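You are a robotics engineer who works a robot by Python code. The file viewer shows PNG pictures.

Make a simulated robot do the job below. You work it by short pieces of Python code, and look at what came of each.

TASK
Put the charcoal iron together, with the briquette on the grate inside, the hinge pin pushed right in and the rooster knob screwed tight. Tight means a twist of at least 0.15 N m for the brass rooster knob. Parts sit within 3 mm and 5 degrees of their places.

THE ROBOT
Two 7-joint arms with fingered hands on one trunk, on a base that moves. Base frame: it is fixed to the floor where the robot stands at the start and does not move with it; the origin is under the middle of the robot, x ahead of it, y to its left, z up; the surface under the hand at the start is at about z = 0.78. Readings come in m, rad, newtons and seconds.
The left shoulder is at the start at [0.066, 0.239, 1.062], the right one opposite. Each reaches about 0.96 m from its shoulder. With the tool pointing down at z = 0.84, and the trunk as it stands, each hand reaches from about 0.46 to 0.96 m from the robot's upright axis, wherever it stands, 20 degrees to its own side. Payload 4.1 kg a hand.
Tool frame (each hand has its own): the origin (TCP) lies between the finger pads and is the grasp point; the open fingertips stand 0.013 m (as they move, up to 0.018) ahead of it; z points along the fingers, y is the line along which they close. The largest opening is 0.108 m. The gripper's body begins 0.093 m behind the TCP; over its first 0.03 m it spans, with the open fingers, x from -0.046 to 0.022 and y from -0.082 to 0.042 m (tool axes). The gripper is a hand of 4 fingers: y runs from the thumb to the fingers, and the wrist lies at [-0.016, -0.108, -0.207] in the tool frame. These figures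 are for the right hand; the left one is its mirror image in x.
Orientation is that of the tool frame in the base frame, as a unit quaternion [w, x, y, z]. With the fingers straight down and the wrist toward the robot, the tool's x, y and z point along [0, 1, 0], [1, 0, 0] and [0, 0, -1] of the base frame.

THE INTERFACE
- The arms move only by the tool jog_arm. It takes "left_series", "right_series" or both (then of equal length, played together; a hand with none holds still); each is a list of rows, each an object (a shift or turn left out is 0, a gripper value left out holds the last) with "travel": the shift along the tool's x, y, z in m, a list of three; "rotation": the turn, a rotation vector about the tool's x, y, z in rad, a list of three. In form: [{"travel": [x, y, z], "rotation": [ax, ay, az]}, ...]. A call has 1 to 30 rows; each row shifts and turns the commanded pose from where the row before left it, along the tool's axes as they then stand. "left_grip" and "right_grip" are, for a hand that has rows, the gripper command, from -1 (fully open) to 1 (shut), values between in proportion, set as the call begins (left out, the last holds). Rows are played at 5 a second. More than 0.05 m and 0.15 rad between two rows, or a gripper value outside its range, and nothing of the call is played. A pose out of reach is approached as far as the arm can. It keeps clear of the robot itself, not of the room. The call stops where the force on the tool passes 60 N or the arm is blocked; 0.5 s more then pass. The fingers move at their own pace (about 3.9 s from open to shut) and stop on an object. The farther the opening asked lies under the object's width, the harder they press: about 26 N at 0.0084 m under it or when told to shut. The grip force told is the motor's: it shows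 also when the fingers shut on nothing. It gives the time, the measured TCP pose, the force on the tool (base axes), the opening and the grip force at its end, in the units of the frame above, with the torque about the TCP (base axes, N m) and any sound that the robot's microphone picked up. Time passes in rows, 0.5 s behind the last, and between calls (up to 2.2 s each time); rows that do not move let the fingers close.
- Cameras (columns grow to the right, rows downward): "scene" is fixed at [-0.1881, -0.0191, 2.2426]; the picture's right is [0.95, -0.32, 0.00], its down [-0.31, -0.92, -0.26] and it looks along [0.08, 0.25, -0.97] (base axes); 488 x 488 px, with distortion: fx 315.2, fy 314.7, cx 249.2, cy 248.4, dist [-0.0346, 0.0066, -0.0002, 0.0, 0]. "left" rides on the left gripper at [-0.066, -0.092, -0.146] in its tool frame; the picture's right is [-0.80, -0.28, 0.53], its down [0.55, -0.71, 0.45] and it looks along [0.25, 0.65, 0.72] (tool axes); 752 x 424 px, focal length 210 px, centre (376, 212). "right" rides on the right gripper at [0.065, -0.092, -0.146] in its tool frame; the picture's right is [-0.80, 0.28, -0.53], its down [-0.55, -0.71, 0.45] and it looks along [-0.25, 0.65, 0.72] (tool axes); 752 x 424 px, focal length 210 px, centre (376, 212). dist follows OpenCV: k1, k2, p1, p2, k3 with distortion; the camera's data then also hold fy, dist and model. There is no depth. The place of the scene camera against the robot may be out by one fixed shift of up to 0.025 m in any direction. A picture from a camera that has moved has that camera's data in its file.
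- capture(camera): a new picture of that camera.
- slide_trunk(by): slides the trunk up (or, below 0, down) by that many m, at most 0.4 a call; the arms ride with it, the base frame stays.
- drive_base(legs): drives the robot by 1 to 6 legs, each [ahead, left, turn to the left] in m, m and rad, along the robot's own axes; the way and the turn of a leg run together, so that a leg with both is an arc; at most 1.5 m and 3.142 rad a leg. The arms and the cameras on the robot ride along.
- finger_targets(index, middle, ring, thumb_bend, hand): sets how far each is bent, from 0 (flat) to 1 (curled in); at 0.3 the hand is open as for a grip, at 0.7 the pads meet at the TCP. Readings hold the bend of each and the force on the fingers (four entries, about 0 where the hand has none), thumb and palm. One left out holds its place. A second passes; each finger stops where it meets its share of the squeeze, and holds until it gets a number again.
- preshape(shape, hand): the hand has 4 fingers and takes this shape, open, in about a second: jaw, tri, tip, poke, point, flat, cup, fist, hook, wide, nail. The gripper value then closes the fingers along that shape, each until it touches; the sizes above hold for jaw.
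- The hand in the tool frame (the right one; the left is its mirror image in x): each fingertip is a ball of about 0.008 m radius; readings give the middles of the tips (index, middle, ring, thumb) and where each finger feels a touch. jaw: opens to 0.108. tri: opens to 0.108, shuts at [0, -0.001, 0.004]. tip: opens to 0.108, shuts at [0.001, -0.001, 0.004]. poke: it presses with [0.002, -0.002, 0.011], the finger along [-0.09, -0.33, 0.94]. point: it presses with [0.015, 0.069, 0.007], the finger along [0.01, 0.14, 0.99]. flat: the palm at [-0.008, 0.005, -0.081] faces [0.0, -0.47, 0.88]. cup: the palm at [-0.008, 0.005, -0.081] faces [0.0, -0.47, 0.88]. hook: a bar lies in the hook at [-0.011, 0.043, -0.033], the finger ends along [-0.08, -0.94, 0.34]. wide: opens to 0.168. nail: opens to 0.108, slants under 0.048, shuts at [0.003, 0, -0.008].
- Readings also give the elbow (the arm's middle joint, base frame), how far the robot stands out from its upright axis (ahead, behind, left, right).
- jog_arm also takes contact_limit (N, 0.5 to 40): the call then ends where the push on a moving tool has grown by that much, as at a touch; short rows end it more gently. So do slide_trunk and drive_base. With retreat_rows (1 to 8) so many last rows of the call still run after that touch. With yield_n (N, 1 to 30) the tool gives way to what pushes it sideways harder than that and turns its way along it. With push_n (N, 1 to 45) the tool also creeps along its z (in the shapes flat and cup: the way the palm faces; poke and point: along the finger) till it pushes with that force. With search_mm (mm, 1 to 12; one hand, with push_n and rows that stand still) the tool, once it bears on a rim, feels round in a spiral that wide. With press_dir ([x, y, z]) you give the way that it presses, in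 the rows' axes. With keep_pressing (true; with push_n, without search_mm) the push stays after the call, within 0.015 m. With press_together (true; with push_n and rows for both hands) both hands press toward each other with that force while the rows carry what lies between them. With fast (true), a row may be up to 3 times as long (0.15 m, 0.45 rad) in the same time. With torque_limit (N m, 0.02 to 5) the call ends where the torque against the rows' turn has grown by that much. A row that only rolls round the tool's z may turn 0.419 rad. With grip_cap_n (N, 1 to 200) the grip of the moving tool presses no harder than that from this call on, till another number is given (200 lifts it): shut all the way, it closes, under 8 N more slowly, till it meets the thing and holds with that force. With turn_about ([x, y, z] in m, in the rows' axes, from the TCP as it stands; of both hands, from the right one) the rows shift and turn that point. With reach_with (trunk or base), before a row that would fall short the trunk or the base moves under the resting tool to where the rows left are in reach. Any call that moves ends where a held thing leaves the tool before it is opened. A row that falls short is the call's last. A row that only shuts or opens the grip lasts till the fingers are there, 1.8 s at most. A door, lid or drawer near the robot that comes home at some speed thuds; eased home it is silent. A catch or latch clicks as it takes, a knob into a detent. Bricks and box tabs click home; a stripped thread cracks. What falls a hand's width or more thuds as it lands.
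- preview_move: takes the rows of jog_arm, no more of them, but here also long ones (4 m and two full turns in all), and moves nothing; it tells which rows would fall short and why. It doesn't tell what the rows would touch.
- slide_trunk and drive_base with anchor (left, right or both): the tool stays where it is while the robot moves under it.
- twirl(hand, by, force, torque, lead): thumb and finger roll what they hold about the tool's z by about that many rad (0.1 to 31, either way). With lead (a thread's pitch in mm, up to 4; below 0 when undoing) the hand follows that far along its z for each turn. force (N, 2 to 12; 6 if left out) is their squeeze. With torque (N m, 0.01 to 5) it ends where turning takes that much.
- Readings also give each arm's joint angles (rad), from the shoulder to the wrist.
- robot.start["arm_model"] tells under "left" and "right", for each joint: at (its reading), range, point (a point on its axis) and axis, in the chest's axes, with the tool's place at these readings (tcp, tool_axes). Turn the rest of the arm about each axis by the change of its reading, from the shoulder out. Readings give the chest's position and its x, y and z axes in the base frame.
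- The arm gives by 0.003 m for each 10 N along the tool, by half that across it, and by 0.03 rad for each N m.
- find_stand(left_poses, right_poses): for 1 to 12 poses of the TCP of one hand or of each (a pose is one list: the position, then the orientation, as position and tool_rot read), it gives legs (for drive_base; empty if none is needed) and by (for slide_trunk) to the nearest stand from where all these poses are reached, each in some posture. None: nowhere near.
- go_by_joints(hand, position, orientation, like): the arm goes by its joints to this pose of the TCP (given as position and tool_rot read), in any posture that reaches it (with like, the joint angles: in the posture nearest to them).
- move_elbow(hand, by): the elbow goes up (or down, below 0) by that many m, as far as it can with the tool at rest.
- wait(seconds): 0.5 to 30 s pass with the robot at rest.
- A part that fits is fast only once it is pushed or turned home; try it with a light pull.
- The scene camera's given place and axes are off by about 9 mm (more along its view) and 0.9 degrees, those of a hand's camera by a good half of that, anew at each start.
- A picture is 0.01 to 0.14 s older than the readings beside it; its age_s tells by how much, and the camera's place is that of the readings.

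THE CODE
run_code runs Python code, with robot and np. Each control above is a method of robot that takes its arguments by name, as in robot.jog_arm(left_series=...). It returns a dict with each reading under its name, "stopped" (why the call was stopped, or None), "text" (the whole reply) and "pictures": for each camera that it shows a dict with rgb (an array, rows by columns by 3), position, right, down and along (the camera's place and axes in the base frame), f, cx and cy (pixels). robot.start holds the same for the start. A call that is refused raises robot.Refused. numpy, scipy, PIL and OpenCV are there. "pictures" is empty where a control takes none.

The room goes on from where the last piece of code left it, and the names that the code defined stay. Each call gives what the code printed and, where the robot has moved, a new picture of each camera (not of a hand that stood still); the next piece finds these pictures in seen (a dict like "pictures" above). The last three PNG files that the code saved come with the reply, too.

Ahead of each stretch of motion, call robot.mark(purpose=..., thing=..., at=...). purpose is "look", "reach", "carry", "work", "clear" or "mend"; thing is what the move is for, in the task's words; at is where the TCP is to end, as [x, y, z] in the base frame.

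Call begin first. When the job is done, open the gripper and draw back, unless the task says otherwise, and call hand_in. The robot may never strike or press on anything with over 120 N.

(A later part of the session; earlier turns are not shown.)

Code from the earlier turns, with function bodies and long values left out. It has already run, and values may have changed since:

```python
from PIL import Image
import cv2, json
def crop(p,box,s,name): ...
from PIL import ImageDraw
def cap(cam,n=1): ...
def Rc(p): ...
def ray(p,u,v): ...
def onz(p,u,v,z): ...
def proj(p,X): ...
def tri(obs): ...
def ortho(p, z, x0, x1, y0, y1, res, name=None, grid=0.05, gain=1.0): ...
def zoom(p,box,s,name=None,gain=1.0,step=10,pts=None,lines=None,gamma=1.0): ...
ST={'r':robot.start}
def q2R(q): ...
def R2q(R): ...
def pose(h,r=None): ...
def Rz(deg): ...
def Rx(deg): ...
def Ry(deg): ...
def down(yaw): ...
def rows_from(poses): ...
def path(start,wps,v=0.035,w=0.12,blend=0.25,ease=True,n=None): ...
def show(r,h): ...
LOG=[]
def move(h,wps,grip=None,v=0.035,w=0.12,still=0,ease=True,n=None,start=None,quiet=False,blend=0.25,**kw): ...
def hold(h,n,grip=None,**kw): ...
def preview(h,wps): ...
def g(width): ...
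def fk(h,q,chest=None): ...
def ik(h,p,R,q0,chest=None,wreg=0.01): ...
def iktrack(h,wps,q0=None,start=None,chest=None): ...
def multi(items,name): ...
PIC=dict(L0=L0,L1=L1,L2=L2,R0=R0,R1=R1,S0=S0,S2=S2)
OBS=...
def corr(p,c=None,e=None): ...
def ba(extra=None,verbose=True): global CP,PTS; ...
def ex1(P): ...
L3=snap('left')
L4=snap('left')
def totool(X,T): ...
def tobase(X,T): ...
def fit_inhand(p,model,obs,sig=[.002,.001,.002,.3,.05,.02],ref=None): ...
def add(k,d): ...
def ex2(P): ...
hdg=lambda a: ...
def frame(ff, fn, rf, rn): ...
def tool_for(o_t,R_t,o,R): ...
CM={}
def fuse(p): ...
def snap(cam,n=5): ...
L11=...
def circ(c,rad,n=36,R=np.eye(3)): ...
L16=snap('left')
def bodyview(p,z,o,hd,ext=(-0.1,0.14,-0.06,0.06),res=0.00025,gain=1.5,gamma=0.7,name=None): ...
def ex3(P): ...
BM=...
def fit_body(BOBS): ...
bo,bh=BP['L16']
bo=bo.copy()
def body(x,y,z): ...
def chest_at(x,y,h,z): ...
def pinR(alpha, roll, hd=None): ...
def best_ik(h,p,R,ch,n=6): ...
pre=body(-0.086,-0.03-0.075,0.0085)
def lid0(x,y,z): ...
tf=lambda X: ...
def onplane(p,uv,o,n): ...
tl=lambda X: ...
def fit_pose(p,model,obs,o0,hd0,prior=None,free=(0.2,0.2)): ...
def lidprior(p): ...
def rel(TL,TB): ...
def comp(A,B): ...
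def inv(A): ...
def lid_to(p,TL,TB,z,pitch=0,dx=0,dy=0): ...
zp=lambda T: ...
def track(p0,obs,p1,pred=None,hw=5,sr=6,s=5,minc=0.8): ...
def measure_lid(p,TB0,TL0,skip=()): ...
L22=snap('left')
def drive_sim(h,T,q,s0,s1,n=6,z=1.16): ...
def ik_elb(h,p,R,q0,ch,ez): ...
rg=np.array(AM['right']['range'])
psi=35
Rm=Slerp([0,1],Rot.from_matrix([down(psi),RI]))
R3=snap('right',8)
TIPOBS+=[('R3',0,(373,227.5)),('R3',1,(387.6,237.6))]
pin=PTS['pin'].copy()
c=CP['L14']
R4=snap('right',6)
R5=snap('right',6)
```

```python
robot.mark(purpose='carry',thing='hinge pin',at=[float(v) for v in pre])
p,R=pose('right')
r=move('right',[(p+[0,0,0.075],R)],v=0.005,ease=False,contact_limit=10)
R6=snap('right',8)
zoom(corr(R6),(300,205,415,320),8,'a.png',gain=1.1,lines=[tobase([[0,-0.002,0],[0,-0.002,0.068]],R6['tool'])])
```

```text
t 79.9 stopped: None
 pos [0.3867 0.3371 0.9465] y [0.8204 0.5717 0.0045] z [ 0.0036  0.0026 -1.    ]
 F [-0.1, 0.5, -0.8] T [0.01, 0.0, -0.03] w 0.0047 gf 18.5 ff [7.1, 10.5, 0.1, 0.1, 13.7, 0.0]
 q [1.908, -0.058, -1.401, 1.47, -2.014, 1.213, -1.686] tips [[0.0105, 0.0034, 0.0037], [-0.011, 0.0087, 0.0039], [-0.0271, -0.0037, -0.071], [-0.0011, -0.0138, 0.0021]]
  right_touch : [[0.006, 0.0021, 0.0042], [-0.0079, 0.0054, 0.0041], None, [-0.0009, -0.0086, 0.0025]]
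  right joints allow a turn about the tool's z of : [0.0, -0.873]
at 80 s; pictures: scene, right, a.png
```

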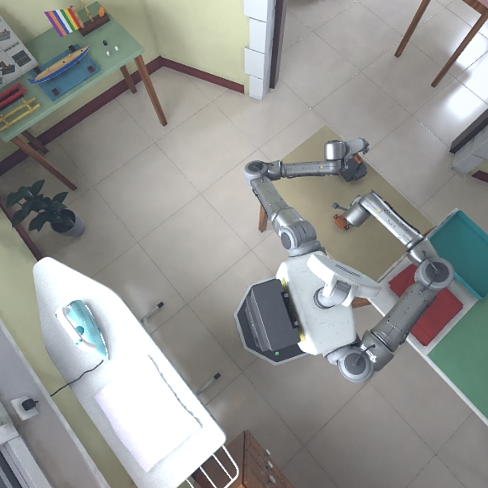

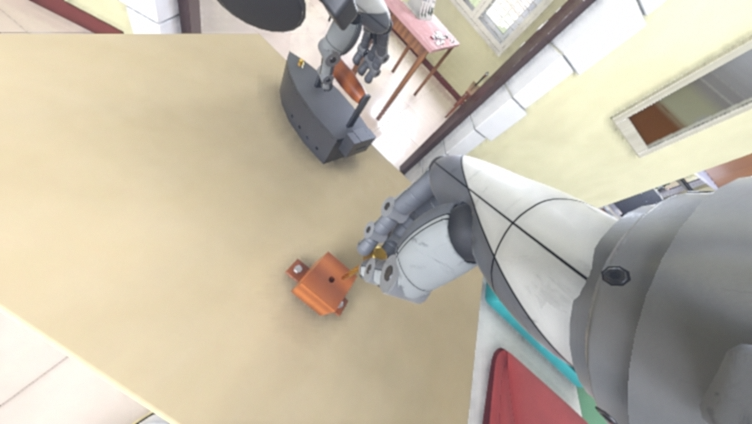

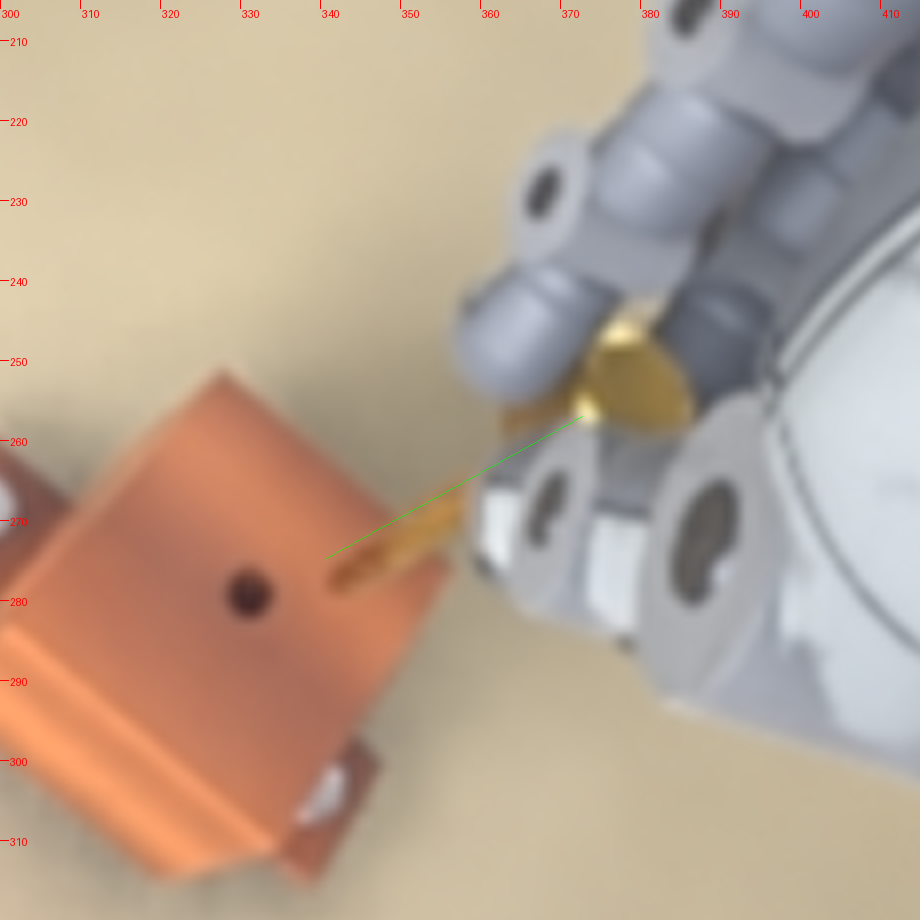

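```python
r=move('right',[([0.50,0.37,0.955],Rm(0.1).as_matrix())],v=0.025)
def leg_to(s):
    x,y,h=ST['r']['robot x, y, heading']; th=np.radians(s[2])-h
    d=Rz(-np.degrees(h))[:2,:2]@(np.array(s[:2])-[x,y])
    V=np.array([[np.sin(th),np.cos(th)-1],[1-np.cos(th),np.sin(th)]])/th
    a=np.linalg.solve(V,d); return [float(a[0]),float(a[1]),float(th)]
s1=(0.03,0.15,40); s2=(0.06,0.255,75)
lg=leg_to(s1); print(lg)
r=robot.drive_base(legs=[lg],anchor='both'); ST['r']=r
show(r,'right'); show(r,'left'); print(r['robot x, y, heading'],r['left_elbow'],r['right_elbow'],r['chest position'])
```

```text
t 81.7 stopped: stopped in row 7 (right hand): the held thing left the tool; the commanded pose is now the measured one
 pos [0.4974 0.3686 0.9523] y [ 0.7885  0.6013 -0.1292] z [-0.1596 -0.0028 -0.9872]
 F [0.3, -1.1, 0.2] T [0.02, -0.01, 0.0] w 0.0 gf 0.1 ff [0.0, 0.0, 0.0, 0.0, 0.0, 0.1]
 q [1.866, -0.08, -1.48, 0.965, -1.604, 0.984, -2.257] tips [[0.0086, 0.0038, 0.0042], [-0.0113, 0.0022, 0.0042], [-0.0269, -0.0081, -0.0611], [0.0006, -0.0087, 0.0029]]
  right joints allow a turn about the tool's z of : [0.0, -0.524]
  stopped in row 7 (right hand) : the held thing left the tool; the commanded pose is now the measured one
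[0.08070211609081639, 0.13285887943306665, 0.7011317007977318]
t 88.1 stopped: None
 pos [0.5004 0.3601 0.9535] y [ 0.7935  0.5944 -0.1305] z [-0.164   0.0024 -0.9865]
 F [0.0, 0.6, 0.5] T [-0.03, -0.01, 0.03] w 0.0 gf 3.2 ff [0.0, 0.0, 0.0, 0.0, 0.1, 0.0]
 q [1.817, 1.117, -1.749, 2.201, -1.943, 1.068, -1.457] tips [[0.0105, 0.004, 0.005], [-0.0108, 0.0012, 0.0043], [-0.0266, -0.007, -0.0656], [0.0012, -0.0063, 0.0033]]
t 88.1 stopped: None
 pos [0.5386 0.592  0.9229] y [0.9285 0.1532 0.3383] z [ 0.3279  0.0894 -0.9405]
 F [0.5, 1.2, 0.2] T [0.01, 0.02, -0.01] w 0.0585 gf 0.1 ff [0.0, 0.0, 0.0, 0.0, 0.1, 0.0]
 q [0.744, 0.497, -0.773, 1.995, 0.326, -1.232, 0.684] tips [[-0.0093, 0.0379, 0.0031], [0.0091, 0.037, 0.0048], [0.0267, 0.038, -0.0001], [0.0035, -0.0378, 0.0029]]
[0.0303, 0.1481, 0.688] [0.0759, 0.6574, 0.9299] [0.6063, 0.0275, 1.3233] [0.0361, 0.1503, 1.161]
at 88 s; pictures: scene, right, left
```

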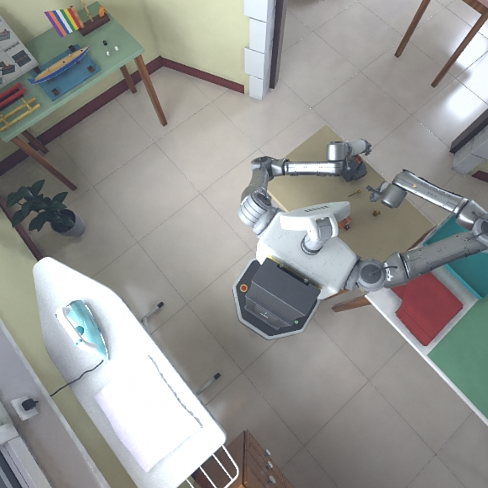

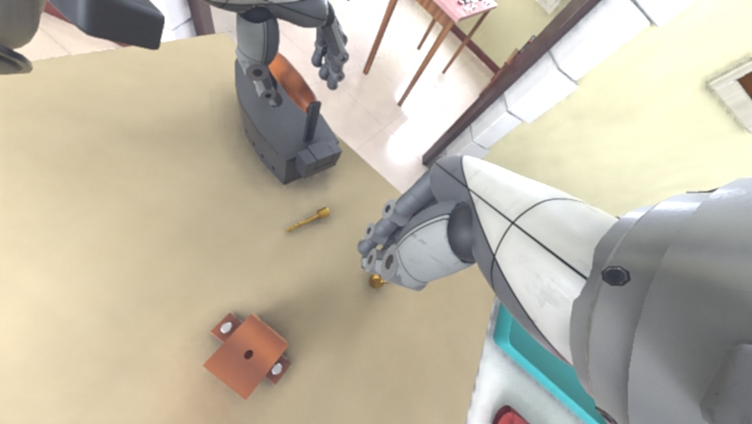

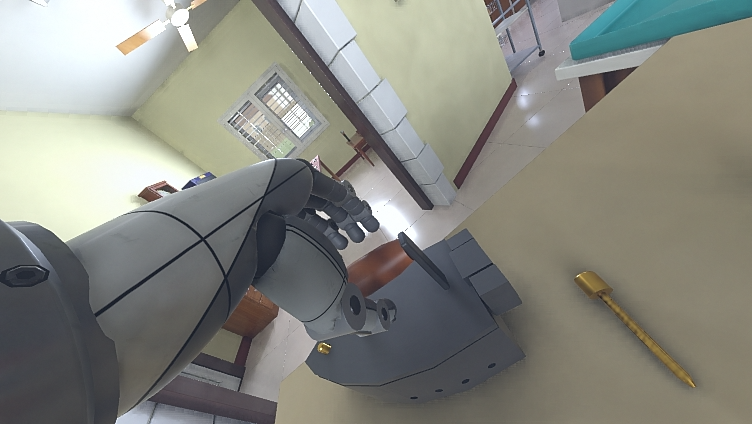

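```python
print(LOG[-1]['text'][-500:]); print(r['text'][-400:])
L23=snap('left',6); R7=snap('right',8); S7=snap('scene')
zoom(L23,(560,255,710,400),7,'a.png',gain=1.3)
zoom(corr(R7),(195,110,400,405),4,'b.png',gain=1.1,pts=[PTS[k] for k in PTS if k[:2] in ('bl','sc','i_','ft')])
zoom(corr(L23),(290,200,550,410),5,'c.png',gain=1.5,pts=[PTS[k] for k in PTS if k[:2] in ('i_',)])
```

```text
6, -0.08, -1.48, 0.965, -1.604, 0.984, -2.257]
right_elbow: [0.4214, -0.0371, 1.2361]
right joints allow a turn about the tool's z of: [0.0, -0.524]
trunk travel left (down, up): [-0.668, 0.272]
robot x, y, heading: [0.0, 0.0007, -0.003]
stands out: [0.587, 0.289, 0.673, 0.318]
chest position: [0.003, 0.0037, 1.1624]
chest axes: [[1.0, 0.0, -0.0031], [0.0, 1.0, -0.0035], [0.0031, 0.0035, 1.0]]
stopped in row 7 (right hand): the held thing left the tool; the commanded pose is now the measured one
6], [0.0012, -0.0063, 0.0033]]
right_joint angles: [1.817, 1.117, -1.749, 2.201, -1.943, 1.068, -1.457]
right_elbow: [0.6063, 0.0275, 1.3233]
trunk travel left (down, up): [-0.668, 0.272]
robot x, y, heading: [0.0303, 0.1481, 0.688]
stands out: [0.735, 0.289, 0.443, 0.539]
chest position: [0.0361, 0.1503, 1.161]
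chest axes: [[0.7716, 0.636, -0.004], [-0.636, 0.7717, 0.0004], [0.0033, 0.0023, 1.0]]
at 88 s; pictures: a.png, b.png, c.png
```

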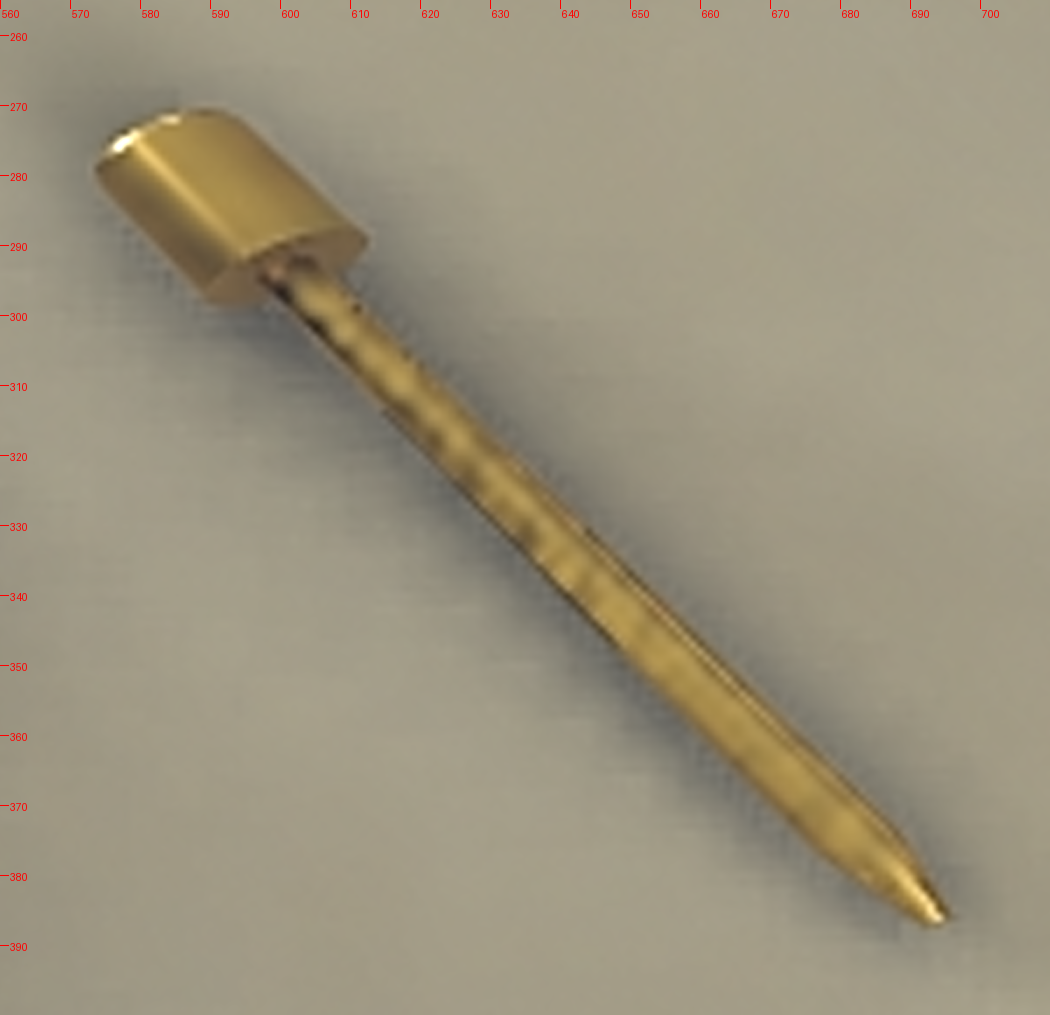

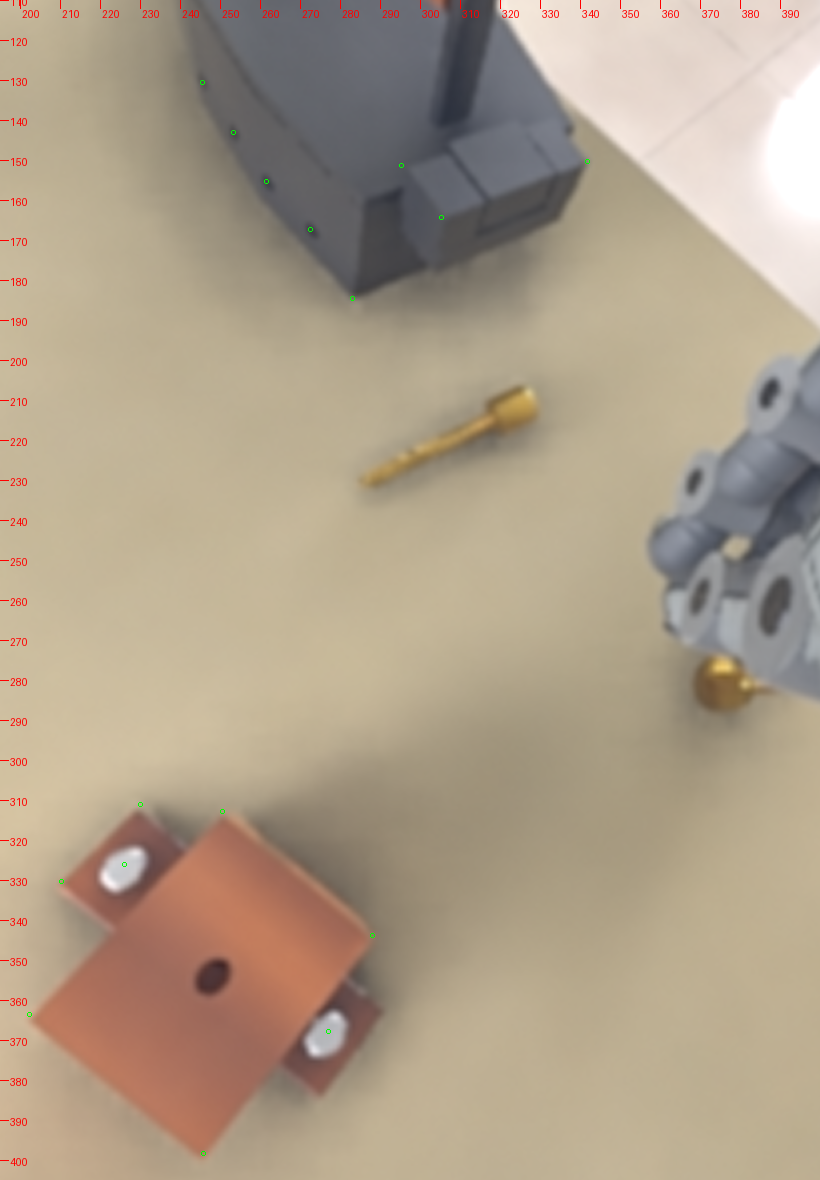

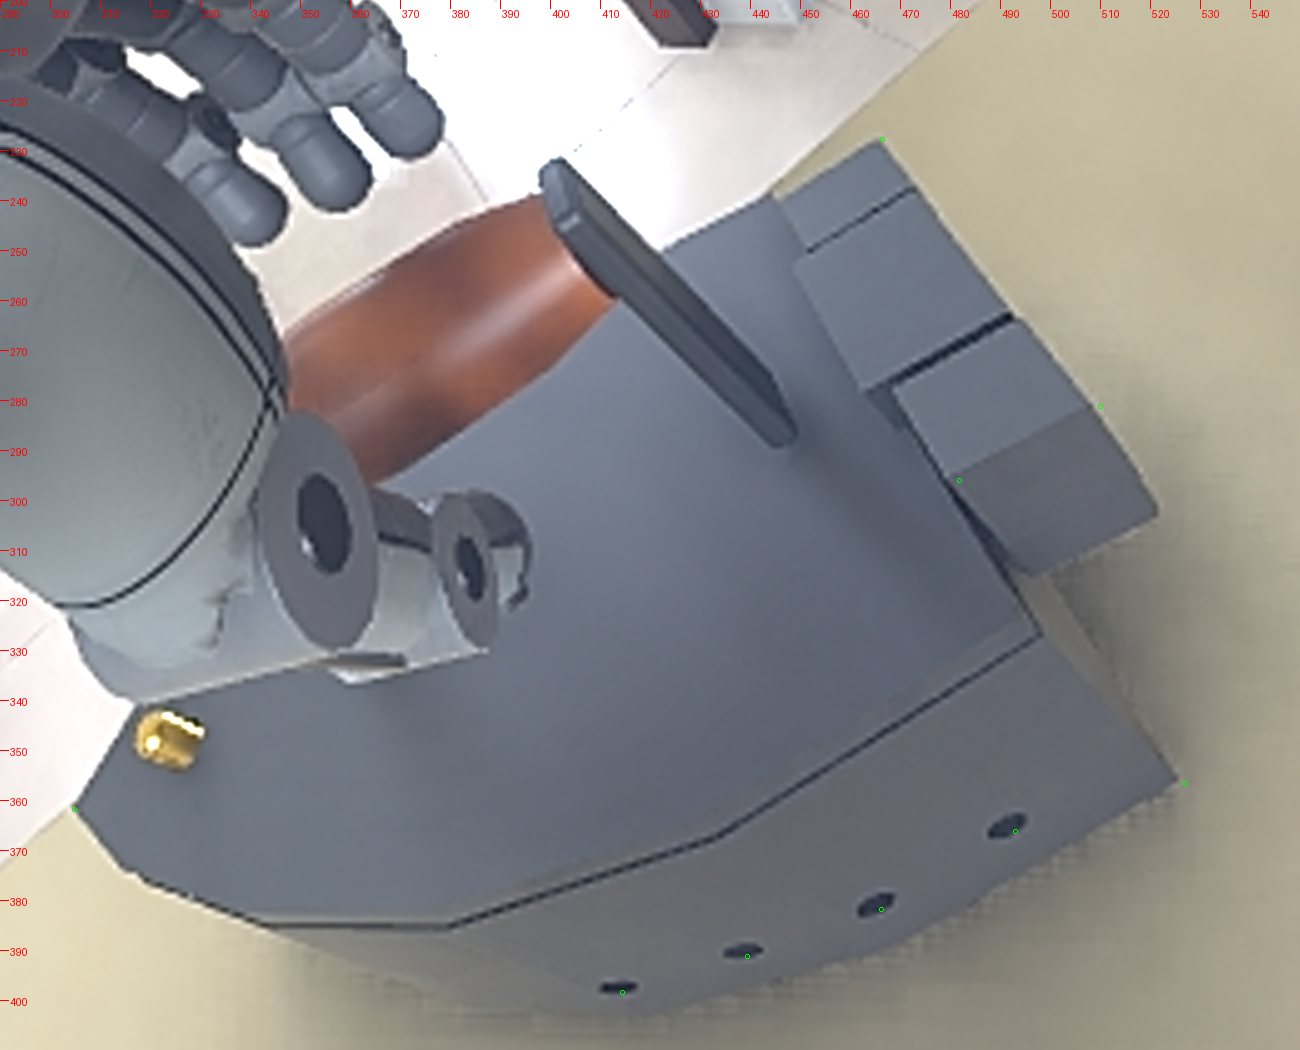

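```python
PIC.update(R7=R7,L23=L23)
add('L23',dict(i_v1=(491.3,365),i_v2=(465,380.8),i_v3=(438.4,390.2),i_v4=(413.7,397.4),i_b_rn=(525.6,355.6),i_n_ro=(508.4,280.6),i_n_fo=(479.6,295),i_f_ro=(465.8,227.6),i_tip=(304.8,361.4),p_tip=(694.6,386.6),p_und=(600.5,293.8)))
add('R7',dict(i_v1=(272.4,167.3),i_v2=(261.6,155.5),i_v3=(253,143.2),i_v4=(245.6,131),i_b_rn=(283.6,184.6),i_n_ro=(305.4,164.5),i_f_ro=(341.6,150.4),p_tip=(285,230.4),p_und=(318,214.3),scr1=(225.8,327),scr2=(276.4,368.3),blk1=(288.2,343.8),blk2=(245.4,400),blk3=(202,364.6)))
ba(ex3,verbose=['p_tip','p_und','i_b_rn','i_n_ro','i_f_ro','i_tip','ft1'])
a=PTS['p_tip']-PTS['p_und']; print(np.linalg.norm(a),hdg(a),np.degrees(np.arcsin(a[2]/np.linalg.norm(a))))
zt=0.8005
for k in ('L23','R7'):
    t=onz(CP[k],*OBS['p_tip'][k],zt+0.0015); h_=onz(CP[k],*OBS['p_und'][k],zt+0.008); print(k,t,h_,np.linalg.norm(t-h_),hdg(t-h_))
TB=fit_pose(L22,BM,{k[2:]:OBS[k]['L22'] for k in OBS if k[:2]=='i_' and k[2:] in BM},bo,bh,zp,free=(0.002,0.002))
TB=fit_pose(L23,BM,{k[2:]:OBS[k]['L23'] for k in OBS if k[:2]=='i_' and k[2:] in BM},bo,bh,zp,free=(0.002,0.002))
```

```text
cost 94.4826059137416 n 339
left [ 0.0022 -0.0051  0.0046 -0.0002 -0.0057  0.0019] [0.0006 0.0007 0.0009 0.0013 0.0015 0.0011]
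right [ 0.002  -0.0026 -0.0037 -0.0046 -0.0018  0.0026] [0.0009 0.0008 0.001  0.0022 0.0029 0.0018]
scene [-0.0035  0.0057 -0.0167 -0.0019 -0.0096 -0.0126] [0.011  0.0106 0.0091 0.0067 0.0072 0.0049]
ft1 [0.377  0.3839 0.8039] sd [0.0004 0.0004 0.0011] max px 0.4
i_b_rn [0.4941 0.5277 0.8022] sd [0.0008 0.0006 0.0018] max px 0.4
i_n_ro [0.5119 0.5078 0.8795] sd [0.0009 0.0005 0.0014] max px 0.1
i_f_ro [0.5738 0.5196 0.8784] sd [0.0013 0.0006 0.0015] max px 0.5
i_tip [0.5022 0.7291 0.8689] sd [0.0016 0.0036 0.0026] max px 0.2
p_tip [0.4665 0.4539 0.8052] sd [0.0007 0.0005 0.0022] max px 1.0
p_und [0.5218 0.4595 0.8088] sd [0.001  0.0005 0.0021] max px 0.1
0.05570861390286236 -174.18044994834358 -3.6762616541045072
L23 [0.467  0.4533 0.802 ] [0.522  0.4595 0.8085] 0.05566659078144196 -173.6191336688509
R7 [0.4684 0.4549 0.802 ] [0.5217 0.4595 0.8085] 0.05380151164322849 -174.9816022420468
o [0.5257 0.6083 0.8604] ypr [100.66  -0.08  -0.06] sd mm [0.2 0.1 0.3] [0.13 0.1  0.1 ] res [-0.  -0.1  0.3 -0.1  0.2  0.1 -0.1 -0.   0.1  0.3 -0.7 -0.2 -0.   0.3  0.4 -0.2]
o [0.5264 0.6094 0.8604] ypr [100.63  -0.06  -0.04] sd mm [0.2 0.1 0.3] [0.13 0.1  0.1 ] res [ 0.2  0.2  0.4 -0.2  0.1 -0.1 -0.2 -0.2 -0.1  0.5 -1.  -0.1  0.7  0.2 -0.1 -0.3]
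at 88 s; pictures: none, as the robot has not moved
```

```python
def tool_onx(p,uv,x):
    T=p['tool']; return totool(onplane(corr(p),uv,tobase([x,0,0],T)[0],T[1][:,0]),T)[0]
for nm,p,uvs in [('L4',L4,[(376.6,227.8),(357.4,204.4)]),('L11',L11,[(373.3,219.5),(354.8,196.7)]),('L3',L3,[(372.3,216.7),(354,194.8)]),('L16',L16,[(368.8,208),(350.8,188.8)])]:
    print(nm,p['tips'][0],[ (tool_onx(p,uv,-0.0185)*1000).round(1) for uv in uvs])
# side outline of the left hand as the right camera sees it
def planeview(p,T,x,ext=(-0.09,0.09,-0.15,0.03),res=0.00025,name=None,gain=1.2):
    ys=np.arange(ext[0],ext[1],res); zs=np.arange(ext[2],ext[3],res); Y,Z=np.meshgrid(ys,zs)
    uv=proj(p,tobase(np.stack([0*Y.ravel()+x,Y.ravel(),Z.ravel()],1),T)).astype(np.float32)
    im=cv2.remap(p['flt'].astype(np.float32),uv[:,0].reshape(Y.shape),uv[:,1].reshape(Y.shape),cv2.INTER_CUBIC)
    im=Image.fromarray(np.clip(im*gain,0,255).astype(np.uint8)); d=ImageDraw.Draw(im,'RGBA')
    for y in np.arange(ext[0],ext[1],0.01): q=(y-ext[0])/res; d.line([(q,0),(q,im.height)],fill=(255,255,0,60)); d.text((q+2,2),'%d'%round(y*1000),fill=(255,0,0))
    for z in np.arange(ext[2],ext[3],0.01): q=(z-ext[2])/res; d.line([(0,q),(im.width,q)],fill=(255,255,0,60)); d.text((2,q),'%d'%round(z*1000),fill=(255,0,0))
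    im.save(name)
planeview(corr(R6),L22['tool'],-0.009,name='a.png'); planeview(corr(L11),L11['tool'],-0.009,name='b.png')
print('bracket bottom',totool(onplane(corr(L23),(521.8,302.4),tobase([0,0.032,0],TB)[0],TB[1][:,1]),TB))
```

```text
L4 [-0.0091  0.0108  0.0037] [array([-18.5,  18.5, -11.7]), array([-18.5,  32.2, -33.2])]
L11 [-0.009   0.0202  0.0041] [array([-18.5,  27.8, -12. ]), array([-18.5,  41.5, -33.3])]
L3 [-0.0088  0.0232  0.0037] [array([-18.5,  31.2, -11.9]), array([-18.5,  43.7, -33.7])]
L16 [-0.0088  0.035   0.0039] [array([-18.5,  41.8, -12.5]), array([-18.5,  49.7, -36. ])]
bracket bottom [[-0.096   0.032  -0.0134]]
at 88 s; pictures: a.png, b.png
```

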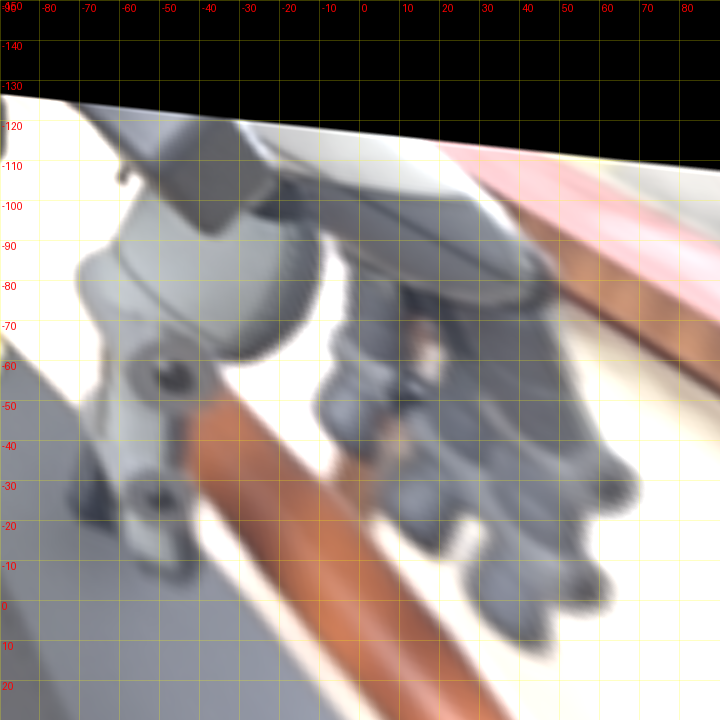

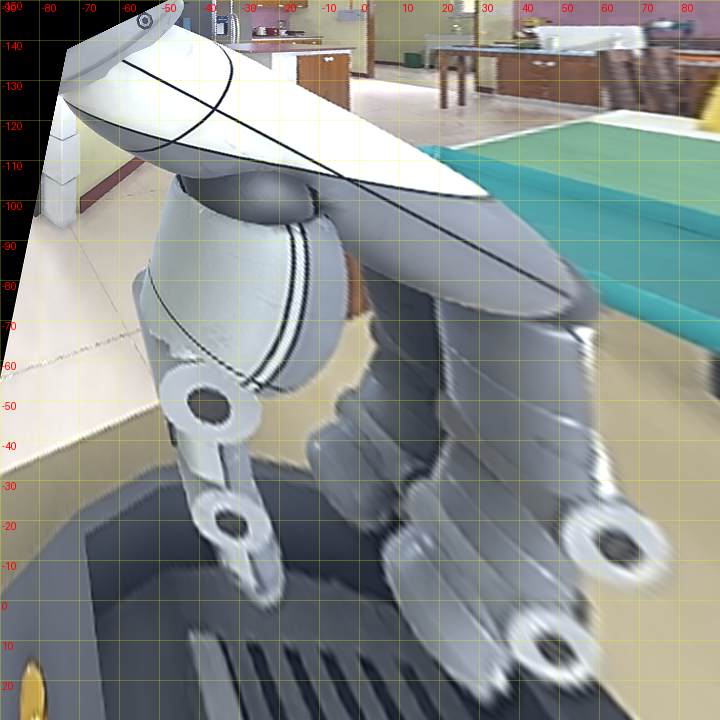

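```python
bo=np.array([0.526,0.6089,0.8603]); bh=100.65
pund=np.array([0.522,0.4595,0.8085]); ptip=np.array([0.467,0.4536,0.8022]); pd=(ptip-pund)/np.linalg.norm(ptip-pund); phc=pund-0.008*pd
def pickR(lean,tilt): return down(hdg(pd)-90)@Rx(-tilt)@Ry(lean)
def scan(p,R,ch,q0,ezs):
    for ez in ezs:
        q,e=ik_elb('right',np.array(p),R,q0,ch,ez); qa=q.copy(); qa[4]=(q[4]+2*np.pi)%(2*np.pi)-np.pi; qa[5]*=-1; qa[6]=q[6]-np.pi
        print('  ',ez,q.round(2),'err %.3f'%e,'B %.2f'%np.min(np.minimum(q-rg[:,0],rg[:,1]-q)),'A',qa[4:].round(2),'%.2f'%np.min(np.minimum(qa-rg[:,0],rg[:,1]-qa)))
now=(0.0303,0.1481,39.4)
for st in (now,(0.05,0.22,60)):
    ch=chest_at(*st,1.161); print('stand',st)
    for lean in (20,):
        Rk=pickR(lean,7); dt=Rk.T@pd; al=np.degrees(np.arctan2(dt[0],dt[2])); print(' lean',lean,dt,al)
        scan(phc,Rk,ch,np.array([1.2,1.1,-1.2,2.,1.2,-1.1,1.0]),(1.0,1.1,1.2))
        for ro in (-20,0,20):
            print(' ins roll',ro); scan(body(-0.086,-0.105,0.0085),pinR(al,ro),ch,np.array([0.9,0.8,-0.5,1.1,1.9,-1.5,0.]),(0.98,1.05,1.12))
```

```text
stand (0.0303, 0.1481, 39.4)
 lean 20 [ 0.8952 -0.0138  0.4454] 63.55048712652933
   1.0 [ 0.78  0.84 -0.93  1.87  1.44 -0.84  0.04] err 0.000 B 0.64 A [-1.7   0.84 -3.11] -0.10
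   1.1 [ 1.09  0.97 -1.38  1.88  1.62 -0.5   0.06] err 0.000 B 0.63 A [-1.52  0.5  -3.09] -0.08
   1.2 [ 1.47  0.93 -1.85  1.85  2.14 -0.2  -0.26] err 0.000 B 0.66 A [-1.    0.2  -3.41] -0.40
 ins roll -20
   0.98 [ 0.9   0.45 -0.35  1.12  1.66 -1.33 -0.6 ] err 0.000 B 0.68 A [-1.48  1.33 -3.74] -0.74
   1.05 [ 1.06  0.65 -0.84  1.09  2.13 -1.06 -0.72] err 0.000 B 0.73 A [-1.01  1.06 -3.86] -0.85
   1.12 [ 1.28  0.71 -1.31  1.    2.64 -0.94 -0.96] err 0.000 B 0.23 A [-0.5   0.94 -4.1 ] -1.09
 ins roll 0
   0.98 [ 1.02  0.16  0.05  0.99  0.98 -1.75 -0.5 ] err 0.011 B 0.25 A [-2.16  1.75 -3.64] -0.64
   1.05 [ 1.11  0.51 -0.71  1.02  1.7  -1.35 -0.39] err 0.000 B 0.66 A [-1.44  1.35 -3.54] -0.53
   1.12 [ 1.3   0.62 -1.2   0.99  2.16 -1.12 -0.51] err 0.000 B 0.70 A [-0.98  1.12 -3.65] -0.65
 ins roll 20
   0.98 [ 1.17  0.14 -0.12  0.76  0.87 -1.81 -0.4 ] err 0.071 B 0.20 A [-2.28  1.81 -3.54] -0.54
   1.05 [ 1.22  0.16 -0.19  0.66  0.95 -1.77 -0.42] err 0.014 B 0.24 A [-2.2   1.77 -3.56] -0.56
   1.12 [ 1.37  0.39 -1.08  0.68  1.83 -1.46 -0.36] err 0.000 B 0.55 A [-1.31  1.46 -3.5 ] -0.50
stand (0.05, 0.22, 60)
 lean 20 [ 0.8952 -0.0138  0.4454] 63.55048712652933
   1.0 [-0.07  1.16 -0.23  2.28  1.37 -0.84  0.06] err 0.000 B 0.24 A [-1.77  0.84 -3.08] -0.08
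   1.1 [ 0.12  1.45 -0.6   2.29  1.39 -0.48  0.16] err 0.000 B 0.23 A [-1.75  0.48 -2.99] 0.02
   1.2 [ 0.91  1.62 -1.71  2.25  0.74 -0.01  0.81] err 0.002 B 0.26 A [-2.41  0.01 -2.33] 0.26
 ins roll -20
   0.98 [ 0.26  1.03 -0.09  1.73  1.92 -1.1  -0.47] err 0.000 B 0.78 A [-1.22  1.1  -3.61] -0.61
   1.05 [ 0.36  1.24 -0.37  1.71  2.18 -0.9  -0.6 ] err 0.000 B 0.68 A [-0.96  0.9  -3.74] -0.74
   1.12 [ 0.59  1.4  -0.76  1.67  2.51 -0.76 -0.82] err 0.000 B 0.36 A [-0.64  0.76 -3.96] -0.96
 ins roll 0
   0.98 [ 0.41  0.97 -0.14  1.73  1.65 -1.41 -0.14] err 0.000 B 0.60 A [-1.49  1.41 -3.28] -0.28
   1.05 [ 0.5   1.18 -0.42  1.73  1.85 -1.16 -0.19] err 0.000 B 0.78 A [-1.29  1.16 -3.33] -0.32
   1.12 [ 0.71  1.34 -0.79  1.72  2.06 -0.95 -0.28] err 0.000 B 0.79 A [-1.08  0.95 -3.43] -0.42
 ins roll 20
   0.98 [ 0.58  0.87 -0.21  1.64  1.47 -1.75  0.05] err 0.000 B 0.25 A [-1.67  1.75 -3.09] -0.09
   1.05 [ 0.68  1.08 -0.52  1.65  1.68 -1.49  0.05] err 0.000 B 0.52 A [-1.46  1.49 -3.09] -0.09
   1.12 [ 0.88  1.24 -0.89  1.65  1.88 -1.26  0.  ] err 0.000 B 0.75 A [-1.27  1.26 -3.14] -0.14
at 88 s; pictures: none, as the robot has not moved
```

```python
Rk=pickR(20,7); pk0=np.array([0.545,0.43,0.935])
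ch=(np.array(ST['r']['chest position']),np.array(ST['r']['chest axes']).T)
qn=np.array(ST['r']['right_joint angles']); print(fk('right',qn)[0],pose('right')[0])
for ez in (1.12,1.2):
    qt,e=ik_elb('right',pk0,Rk,np.array([0.95,0.95,-1.1,1.88,1.5,-0.7,0.05]),ch,ez); print(qt,e)
    for t in np.linspace(0,1,9):
        p,R,pts=fk('right',qn*(1-t)+qt*t); print(t,p.round(3),R[:,2].round(2),'cam',(p+R@CM['right'][0]).round(2),'wrist',pts[5].round(2))
```

```text
[0.5013 0.3581 0.9554] [0.5004 0.3601 0.9535]
[ 1.0397  1.0953 -1.0129  2.0352  1.6955 -0.7982  0.1276] 5.59361216270017e-14
0.0 [0.501 0.358 0.955] [-0.16  0.01 -0.99] cam [0.41 0.35 1.12] wrist [0.46 0.28 1.17]
0.125 [0.381 0.383 0.987] [-0.69  0.18 -0.7 ] cam [0.41 0.38 1.17] wrist [0.45 0.29 1.19]
0.25 [0.32  0.432 1.074] [-0.86  0.47 -0.2 ] cam [0.44 0.4  1.21] wrist [0.46 0.3  1.21]
0.375 [0.343 0.492 1.163] [-0.61  0.77  0.21] cam [0.5  0.41 1.21] wrist [0.48 0.31 1.23]
0.5 [0.431 0.541 1.205] [-0.1   0.95  0.28] cam [0.56 0.41 1.18] wrist [0.52 0.33 1.23]
0.625 [0.534 0.56  1.177] [ 0.34  0.94 -0.03] cam [0.58 0.39 1.14] wrist [0.56 0.33 1.22]
0.75 [0.602 0.542 1.092] [ 0.44  0.73 -0.52] cam [0.58 0.36 1.1 ] wrist [0.6  0.33 1.19]
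0.875 [0.603 0.494 0.996] [ 0.16  0.41 -0.9 ] cam [0.56 0.34 1.08] wrist [0.63 0.32 1.15]
1.0 [0.545 0.43  0.935] [-0.35  0.08 -0.93] cam [0.55 0.32 1.08] wrist [0.64 0.31 1.11]
[ 1.3334  1.1678 -1.3999  2.0337  1.8712 -0.5585  0.0483] 6.42701816414234e-11
0.0 [0.501 0.358 0.955] [-0.16  0.01 -0.99] cam [0.41 0.35 1.12] wrist [0.46 0.28 1.17]
0.125 [0.389 0.37  0.982] [-0.67  0.15 -0.73] cam [0.41 0.38 1.17] wrist [0.45 0.29 1.19]
0.25 [0.33  0.415 1.058] [-0.85  0.44 -0.28] cam [0.45 0.4  1.2 ] wrist [0.46 0.3  1.21]
0.375 [0.346 0.476 1.137] [-0.64  0.76  0.08] cam [0.51 0.41 1.2 ] wrist [0.49 0.31 1.23]
0.5 [0.422 0.529 1.175] [-0.18  0.97  0.15] cam [0.56 0.4  1.17] wrist [0.53 0.33 1.23]
0.625 [0.518 0.553 1.151] [ 0.24  0.96 -0.12] cam [0.58 0.38 1.13] wrist [0.57 0.33 1.22]
0.75 [0.586 0.537 1.078] [ 0.37  0.74 -0.56] cam [0.58 0.35 1.09] wrist [0.61 0.33 1.19]
0.875 [0.595 0.49  0.991] [ 0.13  0.4  -0.91] cam [0.56 0.33 1.08] wrist [0.63 0.32 1.15]
1.0 [0.545 0.43  0.935] [-0.35  0.08 -0.93] cam [0.55 0.32 1.08] wrist [0.64 0.31 1.11]
at 88 s; pictures: none, as the robot has not moved
```

```python
def bestA(p,R,ch,ezs=(0.98,1.03,1.08,1.14,1.2,1.26)):
    out=[]; q=np.array([0.6,0.9,-0.3,1.6,-1.5,1.3,-2.8])
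    for ez in ezs:
        q1,e=ik_elb('right',np.array(p),R,q,ch,ez)
        if e<0.002: q=q1; out.append((np.min(np.minimum(q-rg[:,0],rg[:,1]-q)),ez,q))
    if not out: return 'none'
    m,ez,q=max(out,key=lambda t:t[0]); return '%.2f ez %.2f %s'%(m,ez,q.round(2))
for st in (now,(0.05,0.22,55),(0.05,0.24,65)):
    ch=chest_at(*st,1.161); print('stand',st)
    for lean in (-10,0,10):
        Rk=pickR(lean,7); dt=Rk.T@pd; al=np.degrees(np.arctan2(dt[0],dt[2])); print(' lean',lean,'pick',bestA(phc,Rk,ch))
        for ro in (0,20,35):
            print('    ins roll',ro,bestA(body(-0.086,-0.10,0.0085),pinR(al,ro),ch),'| end',bestA(body(-0.086,-0.05,0.0085),pinR(al,ro),ch))
print(pinR(90,20))
```

```text
stand (0.0303, 0.1481, 39.4)
 lean -10 pick 0.48 ez 1.20 [ 1.47  0.92 -1.76  1.86 -2.38  0.45 -2.36]
    ins roll 0 -0.69 ez 1.08 [ 1.14  0.71 -1.04  1.17 -1.56  0.93 -3.69] | end -0.50 ez 1.08 [ 1.12  0.75 -1.06  1.36 -1.67  0.92 -3.5 ]
    ins roll 20 -0.64 ez 1.14 [ 1.38  0.59 -1.33  0.94 -1.5   1.15 -3.65] | end -0.46 ez 1.14 [ 1.37  0.62 -1.31  1.15 -1.58  1.15 -3.46]
    ins roll 35 -0.71 ez 1.14 [ 1.44  0.39 -1.31  0.66 -1.61  1.4  -3.71] | end -0.52 ez 1.14 [ 1.42  0.45 -1.31  0.91 -1.64  1.41 -3.52]
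 lean 0 pick 0.02 ez 1.20 [ 1.47  0.93 -1.88  1.7  -1.68  0.19 -2.98]
    ins roll 0 -0.79 ez 1.03 [ 1.03  0.57 -0.7   1.01 -1.66  1.2  -3.8 ] | end -0.62 ez 1.03 [ 1.    0.63 -0.8   1.22 -1.65  1.13 -3.62]
    ins roll 20 -0.73 ez 1.08 [ 1.22  0.45 -0.82  0.76 -1.79  1.43 -3.73] | end -0.54 ez 1.08 [ 1.21  0.52 -0.95  1.01 -1.71  1.38 -3.54]
    ins roll 35 -0.80 ez 1.14 [ 1.47  0.32 -1.47  0.4  -1.32  1.44 -3.81] | end -0.56 ez 1.14 [ 1.43  0.42 -1.38  0.75 -1.45  1.43 -3.57]
 lean 10 pick -0.46 ez 1.03 [ 0.87  0.88 -1.06  1.58 -1.54  0.71 -3.47]
    ins roll 0 -0.87 ez 1.03 [ 1.05  0.5  -0.64  0.82 -1.57  1.31 -3.87] | end -0.70 ez 1.03 [ 1.02  0.6  -0.81  1.07 -1.48  1.19 -3.7 ]
    ins roll 20 -0.80 ez 1.08 [ 1.24  0.37 -0.68  0.53 -1.81  1.53 -3.8 ] | end -0.58 ez 1.08 [ 1.22  0.49 -0.97  0.85 -1.56  1.42 -3.58]
    ins roll 35 none | end -0.62 ez 1.14 [ 1.46  0.38 -1.53  0.57 -1.17  1.45 -3.63]
stand (0.05, 0.22, 55)
 lean -10 pick 0.26 ez 1.14 [ 0.72  1.43 -1.09  2.25 -2.46  0.64 -2.53]
    ins roll 0 -0.50 ez 1.14 [ 0.89  1.33 -1.06  1.69 -1.5   0.72 -3.5 ] | end -0.26 ez 1.20 [ 1.19  1.39 -1.47  1.85 -1.57  0.54 -3.26]
    ins roll 20 -0.38 ez 1.14 [ 1.06  1.17 -1.1   1.56 -1.63  1.16 -3.38] | end -0.20 ez 1.20 [ 1.31  1.22 -1.48  1.71 -1.57  0.97 -3.2 ]
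    ins roll 35 -0.37 ez 1.20 [ 1.39  1.07 -1.56  1.41 -1.47  1.22 -3.37] | end -0.21 ez 1.20 [ 1.39  1.07 -1.53  1.56 -1.53  1.23 -3.21]
 lean 0 pick 0.38 ez 1.20 [ 1.12  1.48 -1.6   2.13 -2.28  0.33 -2.5 ]
    ins roll 0 -0.60 ez 1.03 [ 0.58  1.08 -0.49  1.55 -1.57  1.12 -3.6 ] | end -0.45 ez 1.08 [ 0.67  1.22 -0.75  1.72 -1.51  0.92 -3.45]
    ins roll 20 -0.44 ez 1.08 [ 0.88  1.06 -0.78  1.43 -1.63  1.36 -3.44] | end -0.29 ez 1.14 [ 1.06  1.18 -1.14  1.6  -1.5   1.14 -3.29]
    ins roll 35 -0.40 ez 1.14 [ 1.18  1.03 -1.21  1.29 -1.51  1.42 -3.4 ] | end -0.24 ez 1.14 [ 1.17  1.04 -1.21  1.46 -1.54  1.41 -3.24]
 lean 10 pick -0.38 ez 1.08 [ 0.37  1.35 -0.76  1.96 -1.55  0.54 -3.39]
    ins roll 0 -0.65 ez 0.98 [ 0.54  0.91 -0.27  1.41 -1.59  1.36 -3.65] | end -0.51 ez 0.98 [ 0.49  0.95 -0.31  1.59 -1.59  1.29 -3.52]
    ins roll 20 -0.48 ez 1.08 [ 0.9   1.05 -0.83  1.3  -1.47  1.37 -3.48] | end -0.33 ez 1.08 [ 0.87  1.08 -0.84  1.48 -1.49  1.33 -3.33]
    ins roll 35 -0.41 ez 1.08 [ 1.    0.92 -0.85  1.16 -1.62  1.63 -3.41] | end -0.25 ez 1.08 [ 0.98  0.96 -0.89  1.35 -1.59  1.59 -3.26]
stand (0.05, 0.24, 65)
 lean -10 pick 0.18 ez 1.14 [-0.14  1.55 -0.31  2.33 -2.44  0.6  -2.62]
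    ins roll 0 -0.51 ez 1.08 [ 0.16  1.36 -0.23  1.8  -1.63  0.92 -3.52] | end -0.28 ez 1.20 [ 0.61  1.65 -0.95  1.98 -1.58  0.54 -3.28]
    ins roll 20 -0.35 ez 1.20 [ 1.01  1.52 -1.25  1.74 -1.51  0.96 -3.35] | end -0.17 ez 1.20 [ 1.01  1.51 -1.22  1.89 -1.61  0.98 -3.17]
    ins roll 35 -0.31 ez 1.20 [ 1.19  1.38 -1.4   1.62 -1.54  1.23 -3.31] | end -0.15 ez 1.20 [ 1.19  1.37 -1.38  1.76 -1.59  1.24 -3.15]
 lean 0 pick 0.29 ez 1.20 [ 0.21  1.71 -0.78  2.22 -2.23  0.29 -2.63]
    ins roll 0 -0.61 ez 1.03 [ 0.16  1.21 -0.11  1.68 -1.54  1.12 -3.61] | end -0.46 ez 1.03 [ 0.11  1.22 -0.1   1.84 -1.61  1.09 -3.46]
    ins roll 20 -0.42 ez 1.08 [ 0.51  1.28 -0.47  1.6  -1.61  1.35 -3.42] | end -0.27 ez 1.14 [ 0.67  1.43 -0.8   1.77 -1.51  1.14 -3.27]
    ins roll 35 -0.34 ez 1.14 [ 0.9   1.31 -0.99  1.5  -1.53  1.42 -3.35] | end -0.19 ez 1.14 [ 0.89  1.32 -0.99  1.66 -1.55  1.4  -3.19]
 lean 10 pick -0.49 ez 1.03 [-0.32  1.21 -0.02  2.04 -1.61  0.73 -3.49]
    ins roll 0 -0.64 ez 0.98 [ 0.19  1.04  0.02  1.55 -1.53  1.35 -3.65] | end -0.52 ez 0.98 [ 0.13  1.06  0.01  1.72 -1.55  1.29 -3.52]
    ins roll 20 -0.45 ez 1.03 [ 0.45  1.13 -0.26  1.47 -1.62  1.54 -3.45] | end -0.31 ez 1.03 [ 0.4   1.15 -0.28  1.65 -1.61  1.49 -3.31]
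    ins roll 35 -0.35 ez 1.08 [ 0.71  1.18 -0.64  1.37 -1.58  1.61 -3.35] | end -0.21 ez 1.08 [ 0.68  1.2  -0.66  1.55 -1.56  1.58 -3.21]
[[-0.9828 -0.1737  0.0632]
 [-0.1848  0.9235 -0.3361]
 [ 0.     -0.342  -0.9397]]
at 88 s; pictures: none, as the robot has not moved
```

```python
TLh=pose('left'); lpts=fk('left',np.array(ST['r']['left_joint angles']))[2]
obs_s=[(x,0.06) for x in [lpts[5],lpts[6],lpts[4],(lpts[4]+lpts[5])/2]]+[(tobase(v,TLh)[0],rr) for v,rr in [([0.01,0,-0.09],0.055),([0.01,0.03,-0.03],0.04),([0,-0.03,-0.02],0.03),(CM['left'][0],0.04)]]+[(body(-0.055,0,0.06),0.025),(body(-0.086,0,0),0.04),(np.array([0.56,0.325,0.83]),0.03)]
hs=[([0,0,0],0.06),([-0.01,0,-0.09],0.055),(CM['right'][0],0.04),([-0.016,-0.108,-0.207],0.06)]
def evalpath(qs,n=12):
    L=0; cl=9; dev=0; zmin=9
    for qa,qb in zip(qs[:-1],qs[1:]):
        Ts=[fk('right',qa*(1-t)+qb*t)[:2] for t in np.linspace(0,1,n+1)]; Pp=np.array([T[0] for T in Ts])
        L+=np.linalg.norm(np.diff(Pp,axis=0),axis=1).sum(); a,b=Pp[0],Pp[-1]
        s=np.clip((Pp-a)@(b-a)/max((b-a)@(b-a),1e-9),0,1); dev=max(dev,np.linalg.norm(Pp-a-s[:,None]*(b-a),axis=1).max()); zmin=min(zmin,Pp[:,2].min())
        for T in Ts:
            for v,r1 in hs:
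                x=tobase(v,T)[0]; cl=min(cl,min(np.linalg.norm(x-o)-r1-r2 for o,r2 in obs_s))
    return L,dev,cl,zmin
for tp in ([0.54,0.40,0.94],[0.54,0.36,0.94]):
  for lean,tilt in ((20,7),(10,15),(10,25)):
    q=np.array([1.2,1.1,-1.2,2.0,1.7,-0.7,0.05])
    for ez in (1.15,1.22,1.28):
        q,e=ik_elb('right',np.array(tp),pickR(lean,tilt),q,ch:=(np.array(ST['r']['chest position']),np.array(ST['r']['chest axes']).T),ez)
        print(tp,lean,tilt,ez,q.round(2),'e %.3f'%e,np.round(evalpath([qn,q]),3))
```

```text
[0.54, 0.4, 0.94] 20 7 1.15 [ 1.08  1.2  -1.09  2.11  1.75 -0.72  0.11] e 0.000 [ 0.878  0.301 -0.001  0.94 ]
[0.54, 0.4, 0.94] 20 7 1.22 [ 1.37  1.25 -1.46  2.11  1.91 -0.52  0.02] e 0.000 [ 0.819  0.279 -0.009  0.94 ]
[0.54, 0.4, 0.94] 20 7 1.28 [ 1.65  1.22 -1.79  2.08  2.19 -0.36 -0.19] e 0.000 [ 0.81   0.271 -0.015  0.94 ]
[0.54, 0.4, 0.94] 10 15 1.15 [ 1.03  1.27 -1.16  2.25  1.35 -0.52  0.29] e 0.000 [ 0.748  0.265 -0.005  0.94 ]
[0.54, 0.4, 0.94] 10 15 1.22 [ 1.36  1.32 -1.6   2.25  1.26 -0.28  0.43] e 0.000 [ 0.627  0.224 -0.016  0.94 ]
[0.54, 0.4, 0.94] 10 15 1.28 [ 1.63  1.28 -2.05  2.18  0.65 -0.01  1.03] e 0.011 [ 0.395  0.145 -0.03   0.94 ]
[0.54, 0.4, 0.94] 10 25 1.15 [ 0.99  1.32 -1.24  2.27  1.23 -0.25  0.3 ] e 0.000 [ 0.656  0.232 -0.003  0.94 ]
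[0.54, 0.4, 0.94] 10 25 1.22 [ 1.26  1.35 -1.68  2.2   0.67 -0.01  0.85] e 0.023 [ 0.44   0.16  -0.035  0.941]
[0.54, 0.4, 0.94] 10 25 1.28 [ 1.65  1.3  -1.9   2.22  2.34  0.06 -0.59] e 0.000 [0.782 0.263 0.    0.94 ]
[0.54, 0.36, 0.94] 20 7 1.15 [ 0.99  1.29 -1.01  2.18  1.79 -0.74  0.06] e 0.000 [0.895 0.295 0.011 0.94 ]
[0.54, 0.36, 0.94] 20 7 1.22 [ 1.31  1.35 -1.41  2.18  1.94 -0.54 -0.03] e 0.000 [0.836 0.273 0.003 0.94 ]
[0.54, 0.36, 0.94] 20 7 1.28 [ 1.63  1.33 -1.79  2.16  2.2  -0.38 -0.23] e 0.000 [ 0.823  0.263 -0.001  0.94 ]
[0.54, 0.36, 0.94] 10 15 1.15 [ 0.91  1.36 -1.05  2.32  1.42 -0.53  0.21] e 0.000 [0.774 0.263 0.012 0.94 ]
[0.54, 0.36, 0.94] 10 15 1.22 [ 1.28  1.42 -1.53  2.33  1.37 -0.3   0.29] e 0.000 [0.662 0.226 0.003 0.94 ]
[0.54, 0.36, 0.94] 10 15 1.28 [ 1.65  1.39 -2.09  2.27  0.79 -0.01  0.84] e 0.003 [ 0.426  0.151 -0.013  0.94 ]
[0.54, 0.36, 0.94] 10 25 1.15 [ 0.85  1.41 -1.09  2.33  1.41 -0.28  0.11] e 0.000 [0.712 0.241 0.018 0.94 ]
[0.54, 0.36, 0.94] 10 25 1.22 [ 1.24  1.45 -1.67  2.3   0.96 -0.    0.55] e 0.008 [ 0.505  0.177 -0.015  0.94 ]
[0.54, 0.36, 0.94] 10 25 1.28 [ 1.64  1.41 -1.99  2.32  1.91  0.1  -0.26] e 0.000 [ 0.684  0.228 -0.001  0.94 ]
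at 88 s; pictures: none, as the robot has not moved
```

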